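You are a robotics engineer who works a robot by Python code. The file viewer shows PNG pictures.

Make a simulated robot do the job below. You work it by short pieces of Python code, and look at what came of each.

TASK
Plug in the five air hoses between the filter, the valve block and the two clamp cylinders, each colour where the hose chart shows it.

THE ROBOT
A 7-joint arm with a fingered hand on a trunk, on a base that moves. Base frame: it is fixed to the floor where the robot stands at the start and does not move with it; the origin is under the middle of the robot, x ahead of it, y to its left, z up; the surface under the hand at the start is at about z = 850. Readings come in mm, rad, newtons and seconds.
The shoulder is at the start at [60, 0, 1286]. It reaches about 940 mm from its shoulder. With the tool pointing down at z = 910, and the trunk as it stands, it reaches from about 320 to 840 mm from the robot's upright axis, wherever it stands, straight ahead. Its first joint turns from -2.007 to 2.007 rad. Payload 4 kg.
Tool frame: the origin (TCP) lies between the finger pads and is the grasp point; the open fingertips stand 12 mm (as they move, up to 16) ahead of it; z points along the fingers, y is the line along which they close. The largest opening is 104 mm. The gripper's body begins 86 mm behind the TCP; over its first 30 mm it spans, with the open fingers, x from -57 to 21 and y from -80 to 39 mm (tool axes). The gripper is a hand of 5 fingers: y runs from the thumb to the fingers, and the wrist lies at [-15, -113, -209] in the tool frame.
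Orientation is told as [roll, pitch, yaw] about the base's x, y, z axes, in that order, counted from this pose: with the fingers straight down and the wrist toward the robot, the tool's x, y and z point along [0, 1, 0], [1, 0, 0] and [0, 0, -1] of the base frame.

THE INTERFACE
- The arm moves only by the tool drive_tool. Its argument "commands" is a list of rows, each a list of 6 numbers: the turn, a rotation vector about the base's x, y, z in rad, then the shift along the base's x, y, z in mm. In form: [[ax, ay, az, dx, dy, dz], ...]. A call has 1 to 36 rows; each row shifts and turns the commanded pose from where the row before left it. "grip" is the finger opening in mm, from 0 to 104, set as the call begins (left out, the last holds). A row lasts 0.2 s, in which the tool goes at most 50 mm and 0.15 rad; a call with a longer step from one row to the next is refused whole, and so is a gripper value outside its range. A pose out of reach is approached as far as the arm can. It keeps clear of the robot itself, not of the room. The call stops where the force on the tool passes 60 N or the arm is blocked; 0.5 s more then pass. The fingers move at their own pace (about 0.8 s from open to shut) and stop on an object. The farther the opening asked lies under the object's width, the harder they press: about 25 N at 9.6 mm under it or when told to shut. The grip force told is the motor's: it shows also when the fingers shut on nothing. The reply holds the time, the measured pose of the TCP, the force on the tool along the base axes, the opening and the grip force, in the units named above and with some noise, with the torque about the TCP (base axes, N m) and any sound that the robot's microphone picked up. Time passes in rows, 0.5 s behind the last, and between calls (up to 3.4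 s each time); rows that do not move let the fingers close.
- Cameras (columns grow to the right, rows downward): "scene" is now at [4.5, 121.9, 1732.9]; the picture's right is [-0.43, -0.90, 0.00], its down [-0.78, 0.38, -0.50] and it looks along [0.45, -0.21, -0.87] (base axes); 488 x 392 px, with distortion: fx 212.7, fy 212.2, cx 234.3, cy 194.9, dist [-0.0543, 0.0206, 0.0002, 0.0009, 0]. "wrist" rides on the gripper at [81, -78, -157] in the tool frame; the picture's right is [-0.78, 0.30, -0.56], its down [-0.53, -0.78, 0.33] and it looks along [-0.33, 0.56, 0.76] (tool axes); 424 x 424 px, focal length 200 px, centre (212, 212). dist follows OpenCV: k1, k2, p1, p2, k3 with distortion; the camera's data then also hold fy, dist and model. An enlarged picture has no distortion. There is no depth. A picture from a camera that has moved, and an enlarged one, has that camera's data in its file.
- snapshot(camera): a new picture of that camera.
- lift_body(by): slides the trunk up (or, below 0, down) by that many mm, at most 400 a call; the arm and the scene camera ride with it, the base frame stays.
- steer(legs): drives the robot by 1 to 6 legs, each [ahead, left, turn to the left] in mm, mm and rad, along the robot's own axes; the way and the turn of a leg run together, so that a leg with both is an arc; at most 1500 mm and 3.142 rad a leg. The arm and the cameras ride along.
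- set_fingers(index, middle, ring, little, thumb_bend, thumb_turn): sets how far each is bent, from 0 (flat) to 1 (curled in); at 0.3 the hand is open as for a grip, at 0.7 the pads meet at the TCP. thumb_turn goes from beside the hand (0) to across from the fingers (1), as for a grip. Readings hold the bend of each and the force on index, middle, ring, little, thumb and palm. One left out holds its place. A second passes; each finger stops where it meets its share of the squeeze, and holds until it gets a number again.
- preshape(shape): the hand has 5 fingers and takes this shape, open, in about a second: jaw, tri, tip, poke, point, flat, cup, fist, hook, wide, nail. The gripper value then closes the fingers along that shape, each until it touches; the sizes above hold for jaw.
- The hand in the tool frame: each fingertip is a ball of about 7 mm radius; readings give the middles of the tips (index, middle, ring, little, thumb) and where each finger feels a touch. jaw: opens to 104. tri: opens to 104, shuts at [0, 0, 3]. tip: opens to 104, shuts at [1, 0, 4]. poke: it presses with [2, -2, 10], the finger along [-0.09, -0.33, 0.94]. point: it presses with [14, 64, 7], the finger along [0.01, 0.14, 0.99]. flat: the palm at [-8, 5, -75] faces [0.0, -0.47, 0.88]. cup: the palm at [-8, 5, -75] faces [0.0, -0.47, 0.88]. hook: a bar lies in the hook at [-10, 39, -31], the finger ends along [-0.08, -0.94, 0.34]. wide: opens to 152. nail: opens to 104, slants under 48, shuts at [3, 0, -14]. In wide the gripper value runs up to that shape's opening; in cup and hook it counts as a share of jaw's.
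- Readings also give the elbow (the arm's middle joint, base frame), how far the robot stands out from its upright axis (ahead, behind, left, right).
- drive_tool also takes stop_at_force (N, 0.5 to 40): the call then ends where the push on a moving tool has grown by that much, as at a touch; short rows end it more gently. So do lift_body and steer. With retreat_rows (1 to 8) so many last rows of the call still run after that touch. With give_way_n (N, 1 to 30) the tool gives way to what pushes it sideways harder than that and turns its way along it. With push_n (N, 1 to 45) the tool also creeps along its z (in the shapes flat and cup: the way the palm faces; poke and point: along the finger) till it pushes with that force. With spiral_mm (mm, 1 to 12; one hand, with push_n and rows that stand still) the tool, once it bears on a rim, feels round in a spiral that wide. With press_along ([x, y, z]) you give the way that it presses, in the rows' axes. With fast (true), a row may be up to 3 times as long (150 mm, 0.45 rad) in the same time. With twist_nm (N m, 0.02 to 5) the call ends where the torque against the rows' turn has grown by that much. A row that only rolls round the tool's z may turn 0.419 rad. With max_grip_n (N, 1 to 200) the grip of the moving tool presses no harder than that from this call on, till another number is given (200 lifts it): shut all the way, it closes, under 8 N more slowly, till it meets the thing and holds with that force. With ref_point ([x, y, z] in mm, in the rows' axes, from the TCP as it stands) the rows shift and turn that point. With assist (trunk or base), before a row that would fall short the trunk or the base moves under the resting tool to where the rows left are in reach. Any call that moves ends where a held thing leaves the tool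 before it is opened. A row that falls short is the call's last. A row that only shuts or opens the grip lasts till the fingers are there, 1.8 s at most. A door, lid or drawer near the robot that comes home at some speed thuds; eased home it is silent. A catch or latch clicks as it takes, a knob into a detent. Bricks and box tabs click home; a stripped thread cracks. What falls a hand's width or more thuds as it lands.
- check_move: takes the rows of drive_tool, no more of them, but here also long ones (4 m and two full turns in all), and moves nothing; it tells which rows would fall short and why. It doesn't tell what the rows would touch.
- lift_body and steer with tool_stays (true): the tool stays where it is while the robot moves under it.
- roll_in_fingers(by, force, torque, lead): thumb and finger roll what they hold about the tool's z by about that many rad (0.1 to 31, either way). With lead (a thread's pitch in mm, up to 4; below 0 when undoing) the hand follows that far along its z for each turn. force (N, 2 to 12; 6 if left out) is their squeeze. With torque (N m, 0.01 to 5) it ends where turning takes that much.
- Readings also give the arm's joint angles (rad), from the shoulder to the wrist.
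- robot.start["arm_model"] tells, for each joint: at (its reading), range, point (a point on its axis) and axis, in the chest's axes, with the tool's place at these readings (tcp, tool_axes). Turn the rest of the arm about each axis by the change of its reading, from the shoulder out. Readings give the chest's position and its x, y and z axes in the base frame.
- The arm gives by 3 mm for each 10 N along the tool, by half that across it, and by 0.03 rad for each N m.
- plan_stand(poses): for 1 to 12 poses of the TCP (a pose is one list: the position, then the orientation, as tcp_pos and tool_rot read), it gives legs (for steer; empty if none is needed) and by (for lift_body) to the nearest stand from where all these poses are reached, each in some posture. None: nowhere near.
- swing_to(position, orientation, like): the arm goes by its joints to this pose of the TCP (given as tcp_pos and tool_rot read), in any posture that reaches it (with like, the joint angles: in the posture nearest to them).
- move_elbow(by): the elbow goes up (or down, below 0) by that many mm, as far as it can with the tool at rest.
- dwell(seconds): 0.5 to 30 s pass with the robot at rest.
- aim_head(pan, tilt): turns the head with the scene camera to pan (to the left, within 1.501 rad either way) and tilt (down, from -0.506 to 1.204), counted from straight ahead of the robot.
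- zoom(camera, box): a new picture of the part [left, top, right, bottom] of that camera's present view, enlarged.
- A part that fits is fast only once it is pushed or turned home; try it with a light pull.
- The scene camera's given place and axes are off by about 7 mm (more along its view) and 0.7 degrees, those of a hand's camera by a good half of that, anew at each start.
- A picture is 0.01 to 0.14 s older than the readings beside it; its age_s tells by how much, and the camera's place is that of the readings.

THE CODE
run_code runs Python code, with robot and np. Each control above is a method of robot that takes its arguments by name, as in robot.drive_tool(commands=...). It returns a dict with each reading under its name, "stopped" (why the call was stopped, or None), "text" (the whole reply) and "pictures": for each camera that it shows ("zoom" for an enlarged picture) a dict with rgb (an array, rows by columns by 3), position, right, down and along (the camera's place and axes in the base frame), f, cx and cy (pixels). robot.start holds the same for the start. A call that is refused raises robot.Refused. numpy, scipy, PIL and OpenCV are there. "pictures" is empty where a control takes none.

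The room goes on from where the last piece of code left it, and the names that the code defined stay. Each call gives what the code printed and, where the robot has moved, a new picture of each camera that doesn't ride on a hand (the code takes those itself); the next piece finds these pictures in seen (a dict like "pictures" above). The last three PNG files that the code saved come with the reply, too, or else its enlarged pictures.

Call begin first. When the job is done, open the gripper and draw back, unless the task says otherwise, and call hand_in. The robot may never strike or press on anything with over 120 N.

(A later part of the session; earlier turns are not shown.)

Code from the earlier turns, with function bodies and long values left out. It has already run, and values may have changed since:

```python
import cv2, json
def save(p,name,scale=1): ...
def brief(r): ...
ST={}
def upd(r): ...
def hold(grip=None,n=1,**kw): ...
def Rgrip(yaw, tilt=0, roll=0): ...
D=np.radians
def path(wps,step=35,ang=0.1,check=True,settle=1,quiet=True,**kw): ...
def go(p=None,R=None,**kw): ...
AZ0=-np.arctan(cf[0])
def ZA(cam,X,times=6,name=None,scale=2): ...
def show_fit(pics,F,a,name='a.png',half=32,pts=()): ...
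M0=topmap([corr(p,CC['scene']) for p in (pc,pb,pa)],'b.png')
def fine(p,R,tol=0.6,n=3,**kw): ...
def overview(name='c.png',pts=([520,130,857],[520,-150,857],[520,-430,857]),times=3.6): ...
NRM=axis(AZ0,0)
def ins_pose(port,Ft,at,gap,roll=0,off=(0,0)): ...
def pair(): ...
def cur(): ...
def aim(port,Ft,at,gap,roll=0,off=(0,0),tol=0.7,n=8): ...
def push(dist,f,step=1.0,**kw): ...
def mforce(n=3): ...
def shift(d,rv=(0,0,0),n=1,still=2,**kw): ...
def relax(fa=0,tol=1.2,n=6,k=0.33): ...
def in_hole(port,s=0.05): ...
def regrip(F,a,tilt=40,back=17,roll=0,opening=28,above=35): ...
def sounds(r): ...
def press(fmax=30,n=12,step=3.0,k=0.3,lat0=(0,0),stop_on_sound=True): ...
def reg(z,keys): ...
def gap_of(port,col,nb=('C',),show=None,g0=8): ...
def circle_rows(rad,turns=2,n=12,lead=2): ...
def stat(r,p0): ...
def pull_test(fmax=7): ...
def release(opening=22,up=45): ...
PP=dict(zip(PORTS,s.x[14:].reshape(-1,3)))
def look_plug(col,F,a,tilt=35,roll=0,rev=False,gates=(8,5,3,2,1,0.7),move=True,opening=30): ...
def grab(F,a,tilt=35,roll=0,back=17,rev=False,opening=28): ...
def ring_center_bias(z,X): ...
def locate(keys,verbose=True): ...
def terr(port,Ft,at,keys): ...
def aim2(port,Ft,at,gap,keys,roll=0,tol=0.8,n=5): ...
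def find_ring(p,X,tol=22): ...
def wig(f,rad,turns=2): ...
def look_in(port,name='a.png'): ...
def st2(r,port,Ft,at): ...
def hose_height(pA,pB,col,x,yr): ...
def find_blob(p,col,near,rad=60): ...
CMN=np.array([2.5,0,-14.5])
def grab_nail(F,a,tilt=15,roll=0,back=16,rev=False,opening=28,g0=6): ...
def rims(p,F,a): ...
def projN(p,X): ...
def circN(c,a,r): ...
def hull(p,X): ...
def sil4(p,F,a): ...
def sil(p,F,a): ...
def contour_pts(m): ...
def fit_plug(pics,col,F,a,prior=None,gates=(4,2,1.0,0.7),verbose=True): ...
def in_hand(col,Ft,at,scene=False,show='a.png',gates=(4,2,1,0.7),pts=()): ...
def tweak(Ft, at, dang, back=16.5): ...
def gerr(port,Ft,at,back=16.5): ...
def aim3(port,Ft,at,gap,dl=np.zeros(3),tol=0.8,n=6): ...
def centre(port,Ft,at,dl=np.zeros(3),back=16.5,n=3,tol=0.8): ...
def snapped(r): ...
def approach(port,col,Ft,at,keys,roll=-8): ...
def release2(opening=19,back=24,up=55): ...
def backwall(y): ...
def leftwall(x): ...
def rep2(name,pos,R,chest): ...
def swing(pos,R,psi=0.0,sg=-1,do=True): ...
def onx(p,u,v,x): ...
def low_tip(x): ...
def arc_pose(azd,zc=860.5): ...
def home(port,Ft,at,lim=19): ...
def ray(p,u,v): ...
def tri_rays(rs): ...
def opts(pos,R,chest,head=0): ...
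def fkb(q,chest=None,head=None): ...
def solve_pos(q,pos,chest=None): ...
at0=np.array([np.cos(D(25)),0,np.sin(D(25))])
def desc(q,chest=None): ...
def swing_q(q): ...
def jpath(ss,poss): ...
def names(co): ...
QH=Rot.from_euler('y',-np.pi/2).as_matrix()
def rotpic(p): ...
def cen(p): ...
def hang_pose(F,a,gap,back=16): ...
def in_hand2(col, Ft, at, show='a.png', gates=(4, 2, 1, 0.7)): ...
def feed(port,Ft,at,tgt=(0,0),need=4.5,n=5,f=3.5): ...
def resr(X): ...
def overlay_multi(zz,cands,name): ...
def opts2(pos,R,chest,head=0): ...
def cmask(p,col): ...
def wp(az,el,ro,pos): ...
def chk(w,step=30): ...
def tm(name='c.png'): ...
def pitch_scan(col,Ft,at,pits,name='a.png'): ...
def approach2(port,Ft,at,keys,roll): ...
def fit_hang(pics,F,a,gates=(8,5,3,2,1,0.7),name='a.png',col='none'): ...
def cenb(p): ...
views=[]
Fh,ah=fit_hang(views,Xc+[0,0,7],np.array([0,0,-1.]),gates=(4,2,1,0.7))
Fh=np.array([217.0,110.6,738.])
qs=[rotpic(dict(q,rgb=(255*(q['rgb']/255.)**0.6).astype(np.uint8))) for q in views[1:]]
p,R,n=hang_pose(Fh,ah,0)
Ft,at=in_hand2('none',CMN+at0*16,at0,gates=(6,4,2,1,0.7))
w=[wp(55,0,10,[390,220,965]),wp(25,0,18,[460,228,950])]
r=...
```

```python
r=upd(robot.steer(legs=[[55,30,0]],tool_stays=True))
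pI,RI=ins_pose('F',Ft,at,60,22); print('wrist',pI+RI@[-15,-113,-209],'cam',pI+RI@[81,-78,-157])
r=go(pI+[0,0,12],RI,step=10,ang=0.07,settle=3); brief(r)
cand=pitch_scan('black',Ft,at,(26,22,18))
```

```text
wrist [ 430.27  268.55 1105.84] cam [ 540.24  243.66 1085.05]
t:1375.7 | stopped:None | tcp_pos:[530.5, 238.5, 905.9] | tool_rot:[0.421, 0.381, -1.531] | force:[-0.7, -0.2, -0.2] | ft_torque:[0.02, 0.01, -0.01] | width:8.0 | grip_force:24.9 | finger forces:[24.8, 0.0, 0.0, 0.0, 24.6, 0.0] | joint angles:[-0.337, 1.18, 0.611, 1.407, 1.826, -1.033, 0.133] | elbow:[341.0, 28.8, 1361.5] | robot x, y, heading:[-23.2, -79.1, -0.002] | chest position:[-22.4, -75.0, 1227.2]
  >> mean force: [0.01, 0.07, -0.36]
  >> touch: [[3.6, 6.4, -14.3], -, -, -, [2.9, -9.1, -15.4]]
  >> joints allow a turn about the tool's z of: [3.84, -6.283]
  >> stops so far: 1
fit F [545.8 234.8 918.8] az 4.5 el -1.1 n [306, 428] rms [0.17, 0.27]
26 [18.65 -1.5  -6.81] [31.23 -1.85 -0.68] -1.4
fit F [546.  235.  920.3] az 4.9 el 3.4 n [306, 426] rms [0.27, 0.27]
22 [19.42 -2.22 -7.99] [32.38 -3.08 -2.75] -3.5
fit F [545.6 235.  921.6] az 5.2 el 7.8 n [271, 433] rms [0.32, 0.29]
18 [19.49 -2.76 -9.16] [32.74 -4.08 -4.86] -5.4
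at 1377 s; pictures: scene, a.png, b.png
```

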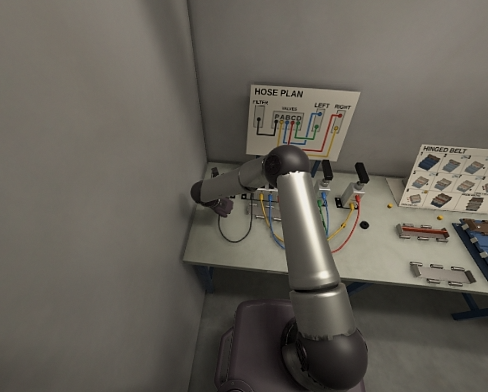

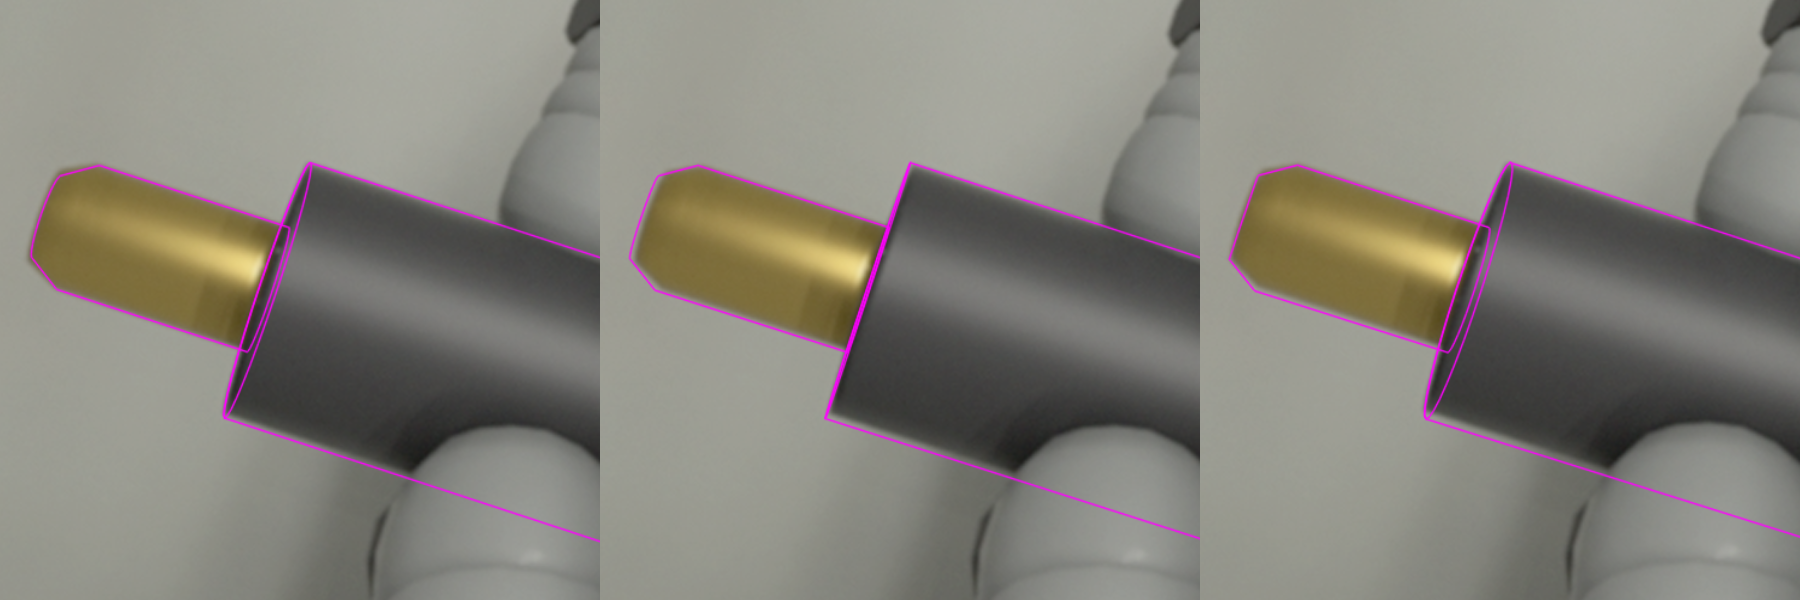

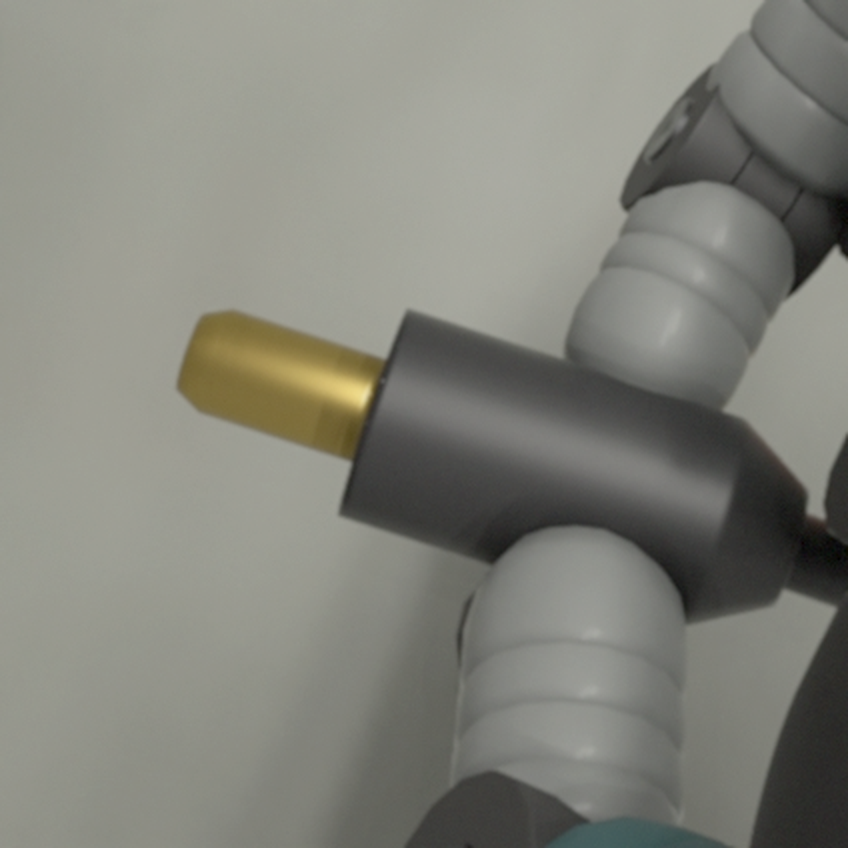

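```python
Ft,at=pitch_scan('black',Ft,at,(25.3,),name='b.png')[0]
dl=approach2('F',Ft,at,['F'],22)
```

```text
fit F [545.7 234.9 919.3] az 4.5 el -0.3 n [305, 429] rms [0.17, 0.28]
25.3 [18.75 -1.75 -7.22] [31.4  -2.17 -1.24] -1.7
located ['F'] [ 1.07 -1.36  0.44] [ 0.  -0.1 -0.4] res 0.03
located ['F'] [0.7  0.17 0.2 ] [-0. -0.  0.] res 0.01
located ['F'] [ 1.59 -1.02  0.45] [ 0.1  0.  -0.2] res 0.03
aim3 3 [ 0.28 -0.22 -0.09]
push 12 stop [-1.7, -0.4, -1.5] [0.01, 0.0, -0.07] w 8.1 25.2 [[3.1, 5.9, -12.4], None, None, None, [2.5, -9.0, -15.3]] []
F -1.7 -0.3 -1.5 T [0.01, 0.0, -0.07] tip [3.73 0.46 0.49] g 25.2 [3.1, 5.9, -12.4] [2.5, -9.0, -15.3] ['stops so far: 1', "stopped in row 10: the force on the tool changed by as much as was asked; the commanded pose now lies on the row's line, as far along as the tool got"]
dl [ 1.12 -0.74  0.36] G [-26.77   0.49   0.46]
at 1388 s; pictures: scene, b.png, a.png
```

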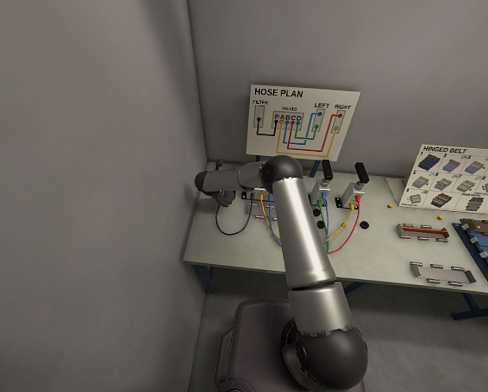

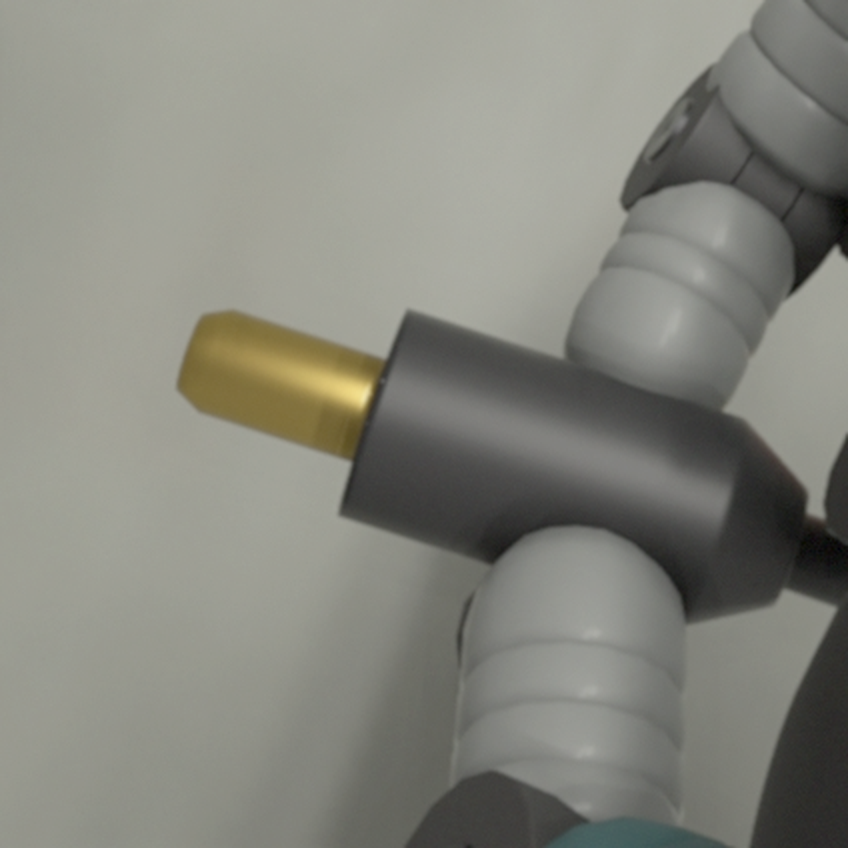

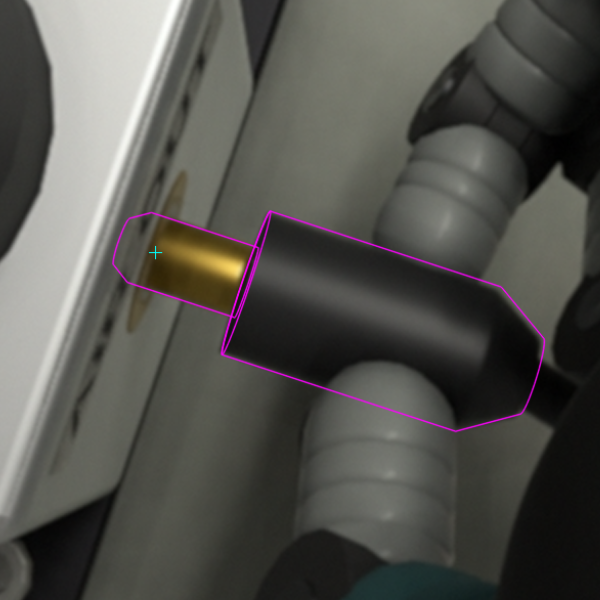

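```python
ok=home('F',Ft,at,lim=18); print(ok)
```

```text
F -8.8 -1.1 -0.6 T [0.04, -0.13, -0.1] tip [ 8.54 -0.01  0.04] g 25.0 [4.4, 5.6, -13.9] [3.1, -9.4, -15.2] ['stops so far: 1']
F -14.8 -3.2 1.2 T [0.04, -0.18, -0.12] tip [14.71  1.73 -0.35] g 25.1 [3.2, 6.9, -14.3] [2.2, -8.7, -15.2] ['heard: snap', 'stops so far: 1']
True
at 1398 s; pictures: scene, a.png
```

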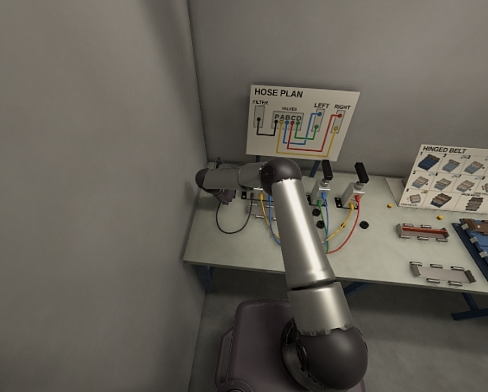

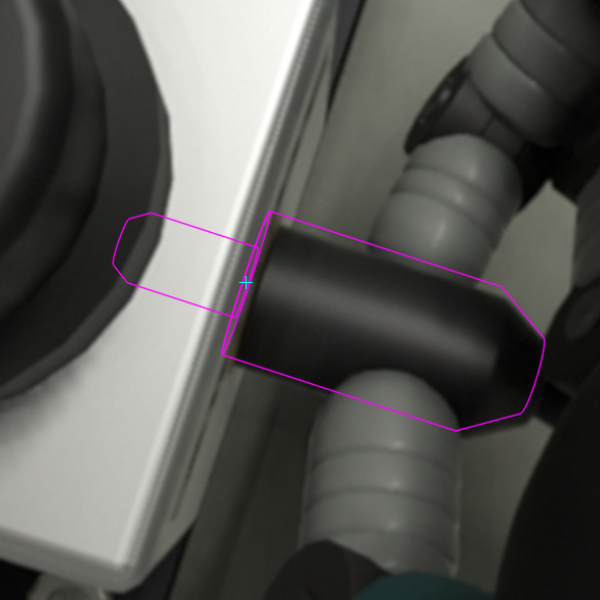

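```python
print(pull_test()); r=release2(opening=26,back=20,up=55)
p,R=cur(); r=go(p-NRM*30+[0,-30,20],R,step=12,settle=2)
z1=ZA('wrist',PP['F']-[10,0,0],4.5)
ims=[z1['rgb']]
R=Rgrip(AZ0,D(25),D(10))
for X_,G_ in (((PP['P']+PP['A'])/2,[565,70,1000]),((PP['C']+PP['B'])/2,[570,-15,1000]),(PP['D'],[572,-75,1000])):
    r=go(np.array(G_,float),R,step=20,settle=2); ims.append(ZA('wrist',X_-[12,0,0],4.0)['rgb'])
save(np.vstack([np.hstack(ims[:2]),np.hstack(ims[2:])]),'a.png',1); brief(r)
```

```text
relaxed [ 0.49  1.07 -0.52] [-0.06, 0.05, 0.04]
pull 10.8 N, moved -1.7 ['stops so far: 1']
(np.float64(10.759535485888726), np.float64(-1.7427015895812226))
relaxed [ 0.76 -0.15  0.2 ] [0.01, 0.02, 0.02]
open [0.05, 0.09, 0.11] [0.1, 0.0, 0.0, 0.1, 0.0, 0.0] 26.2
[-0.2, -0.7, -0.6] [0.0, 0.0, 0.1, 0.0, 0.0, 0.0]
off by 4.3 0.007
t:1420.6 | stopped:None | tcp_pos:[575.2, -76.2, 998.9] | tool_rot:[0.438, 0.169, -1.526] | force:[0.3, -0.3, -0.4] | ft_torque:[0.02, -0.03, -0.05] | width:23.8 | grip_force:0.0 | finger forces:[0.1, 0.0, 0.1, 0.1, 0.0, 0.0] | joint angles:[0.218, 0.819, 0.518, 1.782, 1.695, -0.881, -0.185] | elbow:[283.0, -132.8, 1468.9] | robot x, y, heading:[-23.2, -79.1, -0.002] | chest position:[-22.3, -76.6, 1227.0]
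  >> mean force: [0.18, 0.11, 0.3]
  >> joints allow a turn about the tool's z of: [4.538, -6.283]
  >> stops so far: 1
t:1420.6 | stopped:None | tcp_pos:[575.2, -76.2, 998.9] | tool_rot:[0.438, 0.169, -1.526] | force:[0.3, -0.3, -0.4] | ft_torque:[0.02, -0.03, -0.05] | width:23.8 | grip_force:0.0 | finger forces:[0.1, 0.0, 0.1, 0.1, 0.0, 0.0] | joint angles:[0.218, 0.819, 0.518, 1.782, 1.695, -0.881, -0.185] | elbow:[283.0, -132.8, 1468.9] | robot x, y, heading:[-23.2, -79.1, -0.002] | chest position:[-22.3, -76.6, 1227.0]
  >> mean force: [0.18, 0.11, 0.3]
  >> joints allow a turn about the tool's z of: [4.538, -6.283]
  >> stops so far: 1
at 1421 s; pictures: scene, a.png
```

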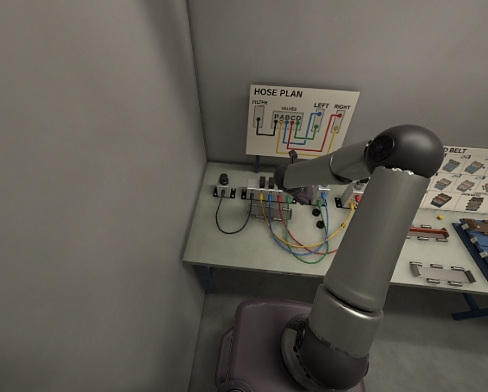

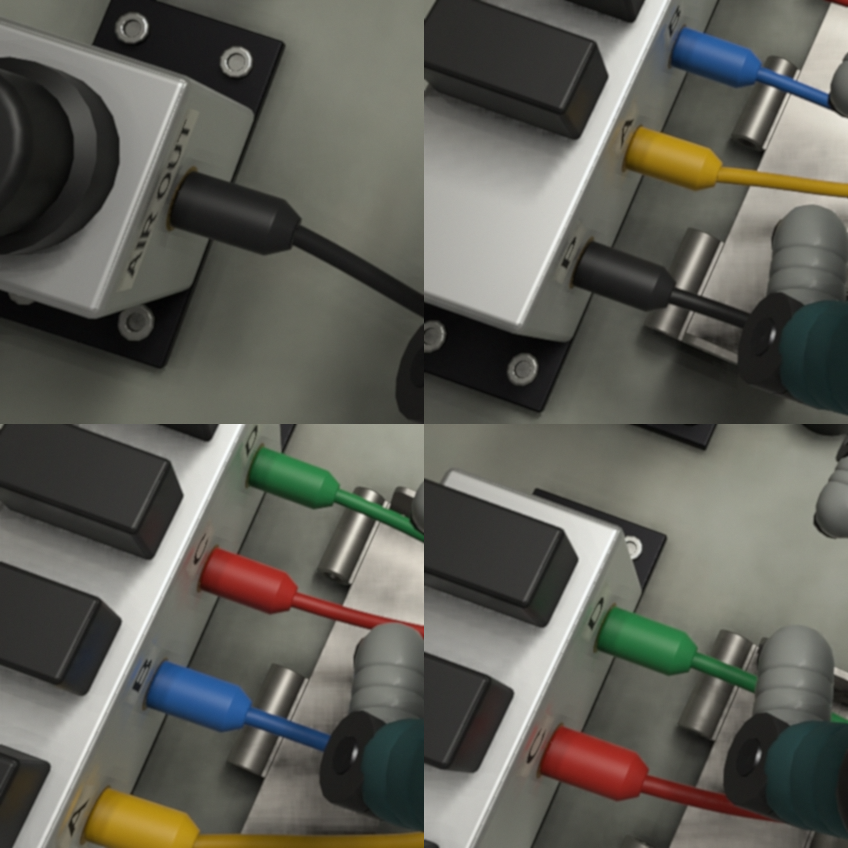

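```python
R=Rgrip(AZ0,D(25),D(0)); ims=[]
r=go(np.array([530,-100,1050.]),R,step=20)
for X_,G_ in (((PP['LU']+PP['LL'])/2,[545,-215,1040]),((PP['RU']+PP['RL'])/2,[548,-365,1040])):
    r=go(np.array(G_,float),R,step=22,settle=2); ims.append(ZA('wrist',X_-[12,0,-8],4.0)['rgb'])
r=go(np.array([380,-400,1120.]),R,step=25); r=go(np.array([280,-480,1150.]),Rgrip(D(40),D(10)),step=25,grip=104,settle=2); brief(r)
r=upd(robot.aim_head(pan=-0.1,tilt=0.85))
Mf=overview('c.png')
zc=ZA('scene',[800,-50,1230],3.6)
save(np.hstack(ims+[cv2.resize(zc['rgb'],(528,424))]),'a.png',1)
save(M0,'b.png',1)
```

```text
off by 4.2 0.006
t:1431.5 | stopped:None | tcp_pos:[279.9, -477.7, 1150.5] | tool_rot:[0.169, 0.0, -0.875] | force:[-0.2, 0.1, -0.8] | ft_torque:[0.01, 0.01, 0.01] | width:97.3 | grip_force:0.0 | finger forces:[0.0, 0.1, 0.0, 0.0, 0.0, 0.0] | joint angles:[0.632, 0.318, -0.661, 1.955, 1.079, 0.602, -1.105] | elbow:[126.9, -140.6, 1562.6] | robot x, y, heading:[-23.2, -79.1, -0.002] | chest position:[-23.7, -77.4, 1227.0]
  >> mean force: [-0.09, 0.13, 0.29]
  >> joints allow a turn about the tool's z of: [3.491, -3.142]
  >> stops so far: 1
t:1431.5 | stopped:None | tcp_pos:[279.9, -477.7, 1150.5] | tool_rot:[0.169, 0.0, -0.875] | force:[-0.2, 0.1, -0.8] | ft_torque:[0.01, 0.01, 0.01] | width:97.3 | grip_force:0.0 | finger forces:[0.0, 0.1, 0.0, 0.0, 0.0, 0.0] | joint angles:[0.632, 0.318, -0.661, 1.955, 1.079, 0.602, -1.105] | elbow:[126.9, -140.6, 1562.6] | robot x, y, heading:[-23.2, -79.1, -0.002] | chest position:[-23.7, -77.4, 1227.0]
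  >> mean force: [-0.09, 0.13, 0.29]
  >> joints allow a turn about the tool's z of: [3.491, -3.142]
  >> stops so far: 1
at 1434 s; pictures: scene, c.png, a.png, b.png
```

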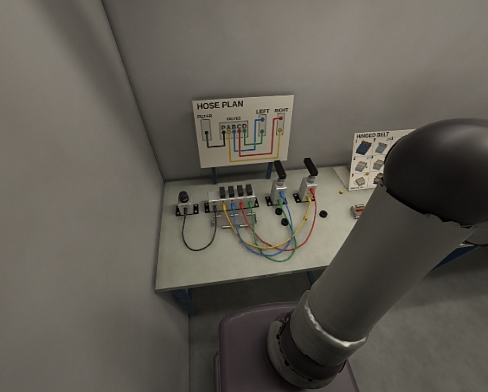

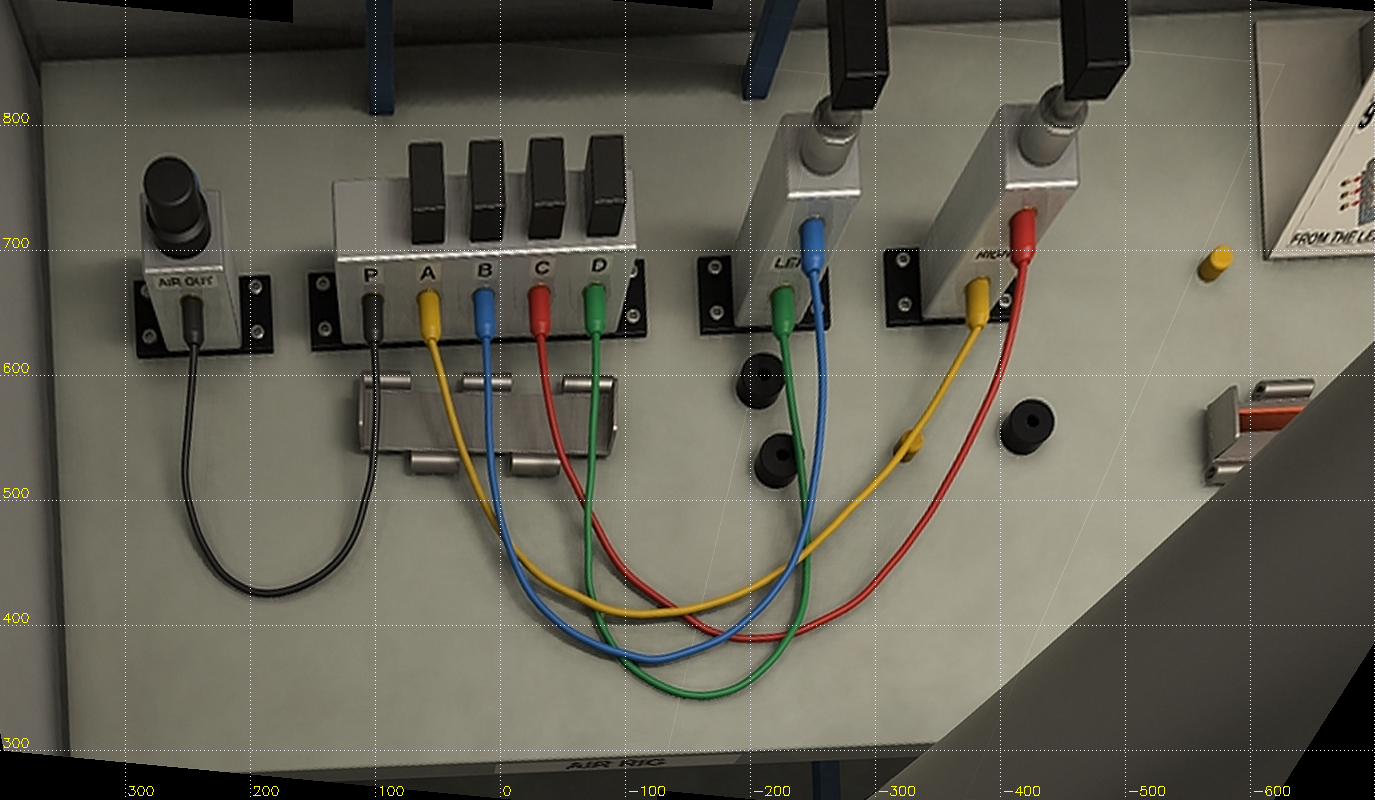

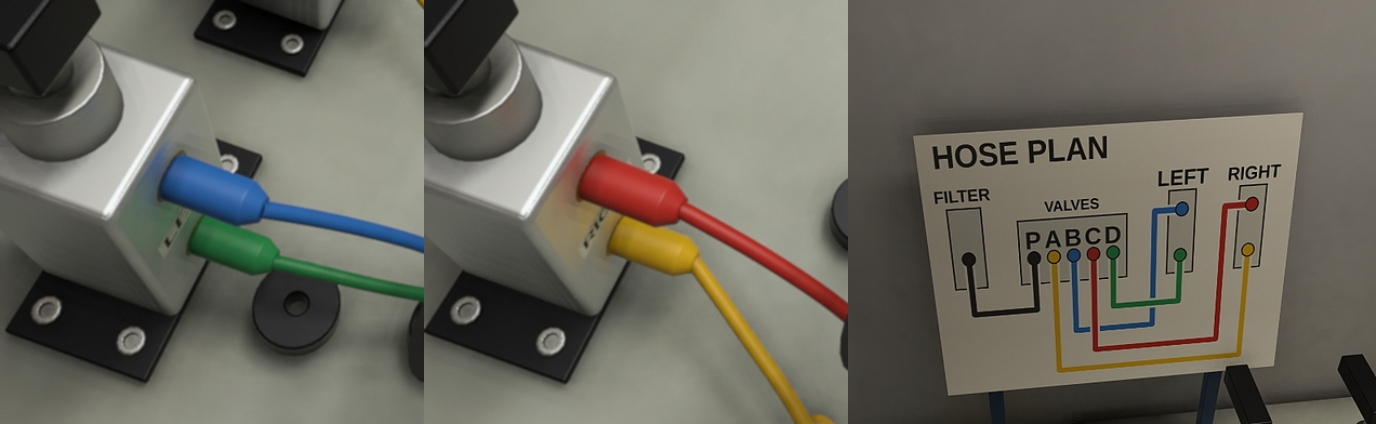

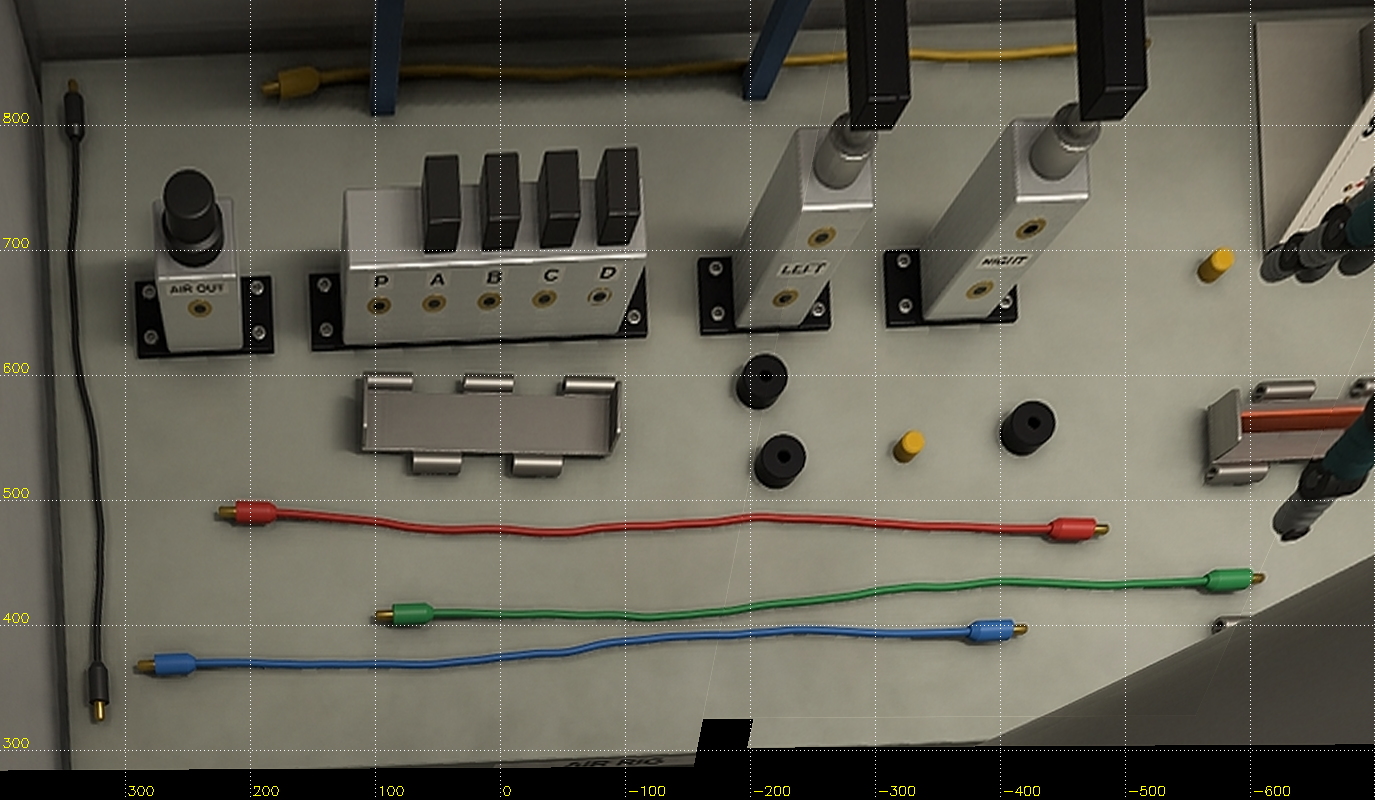

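Request:
hand_in()

```text
Handed in.
```

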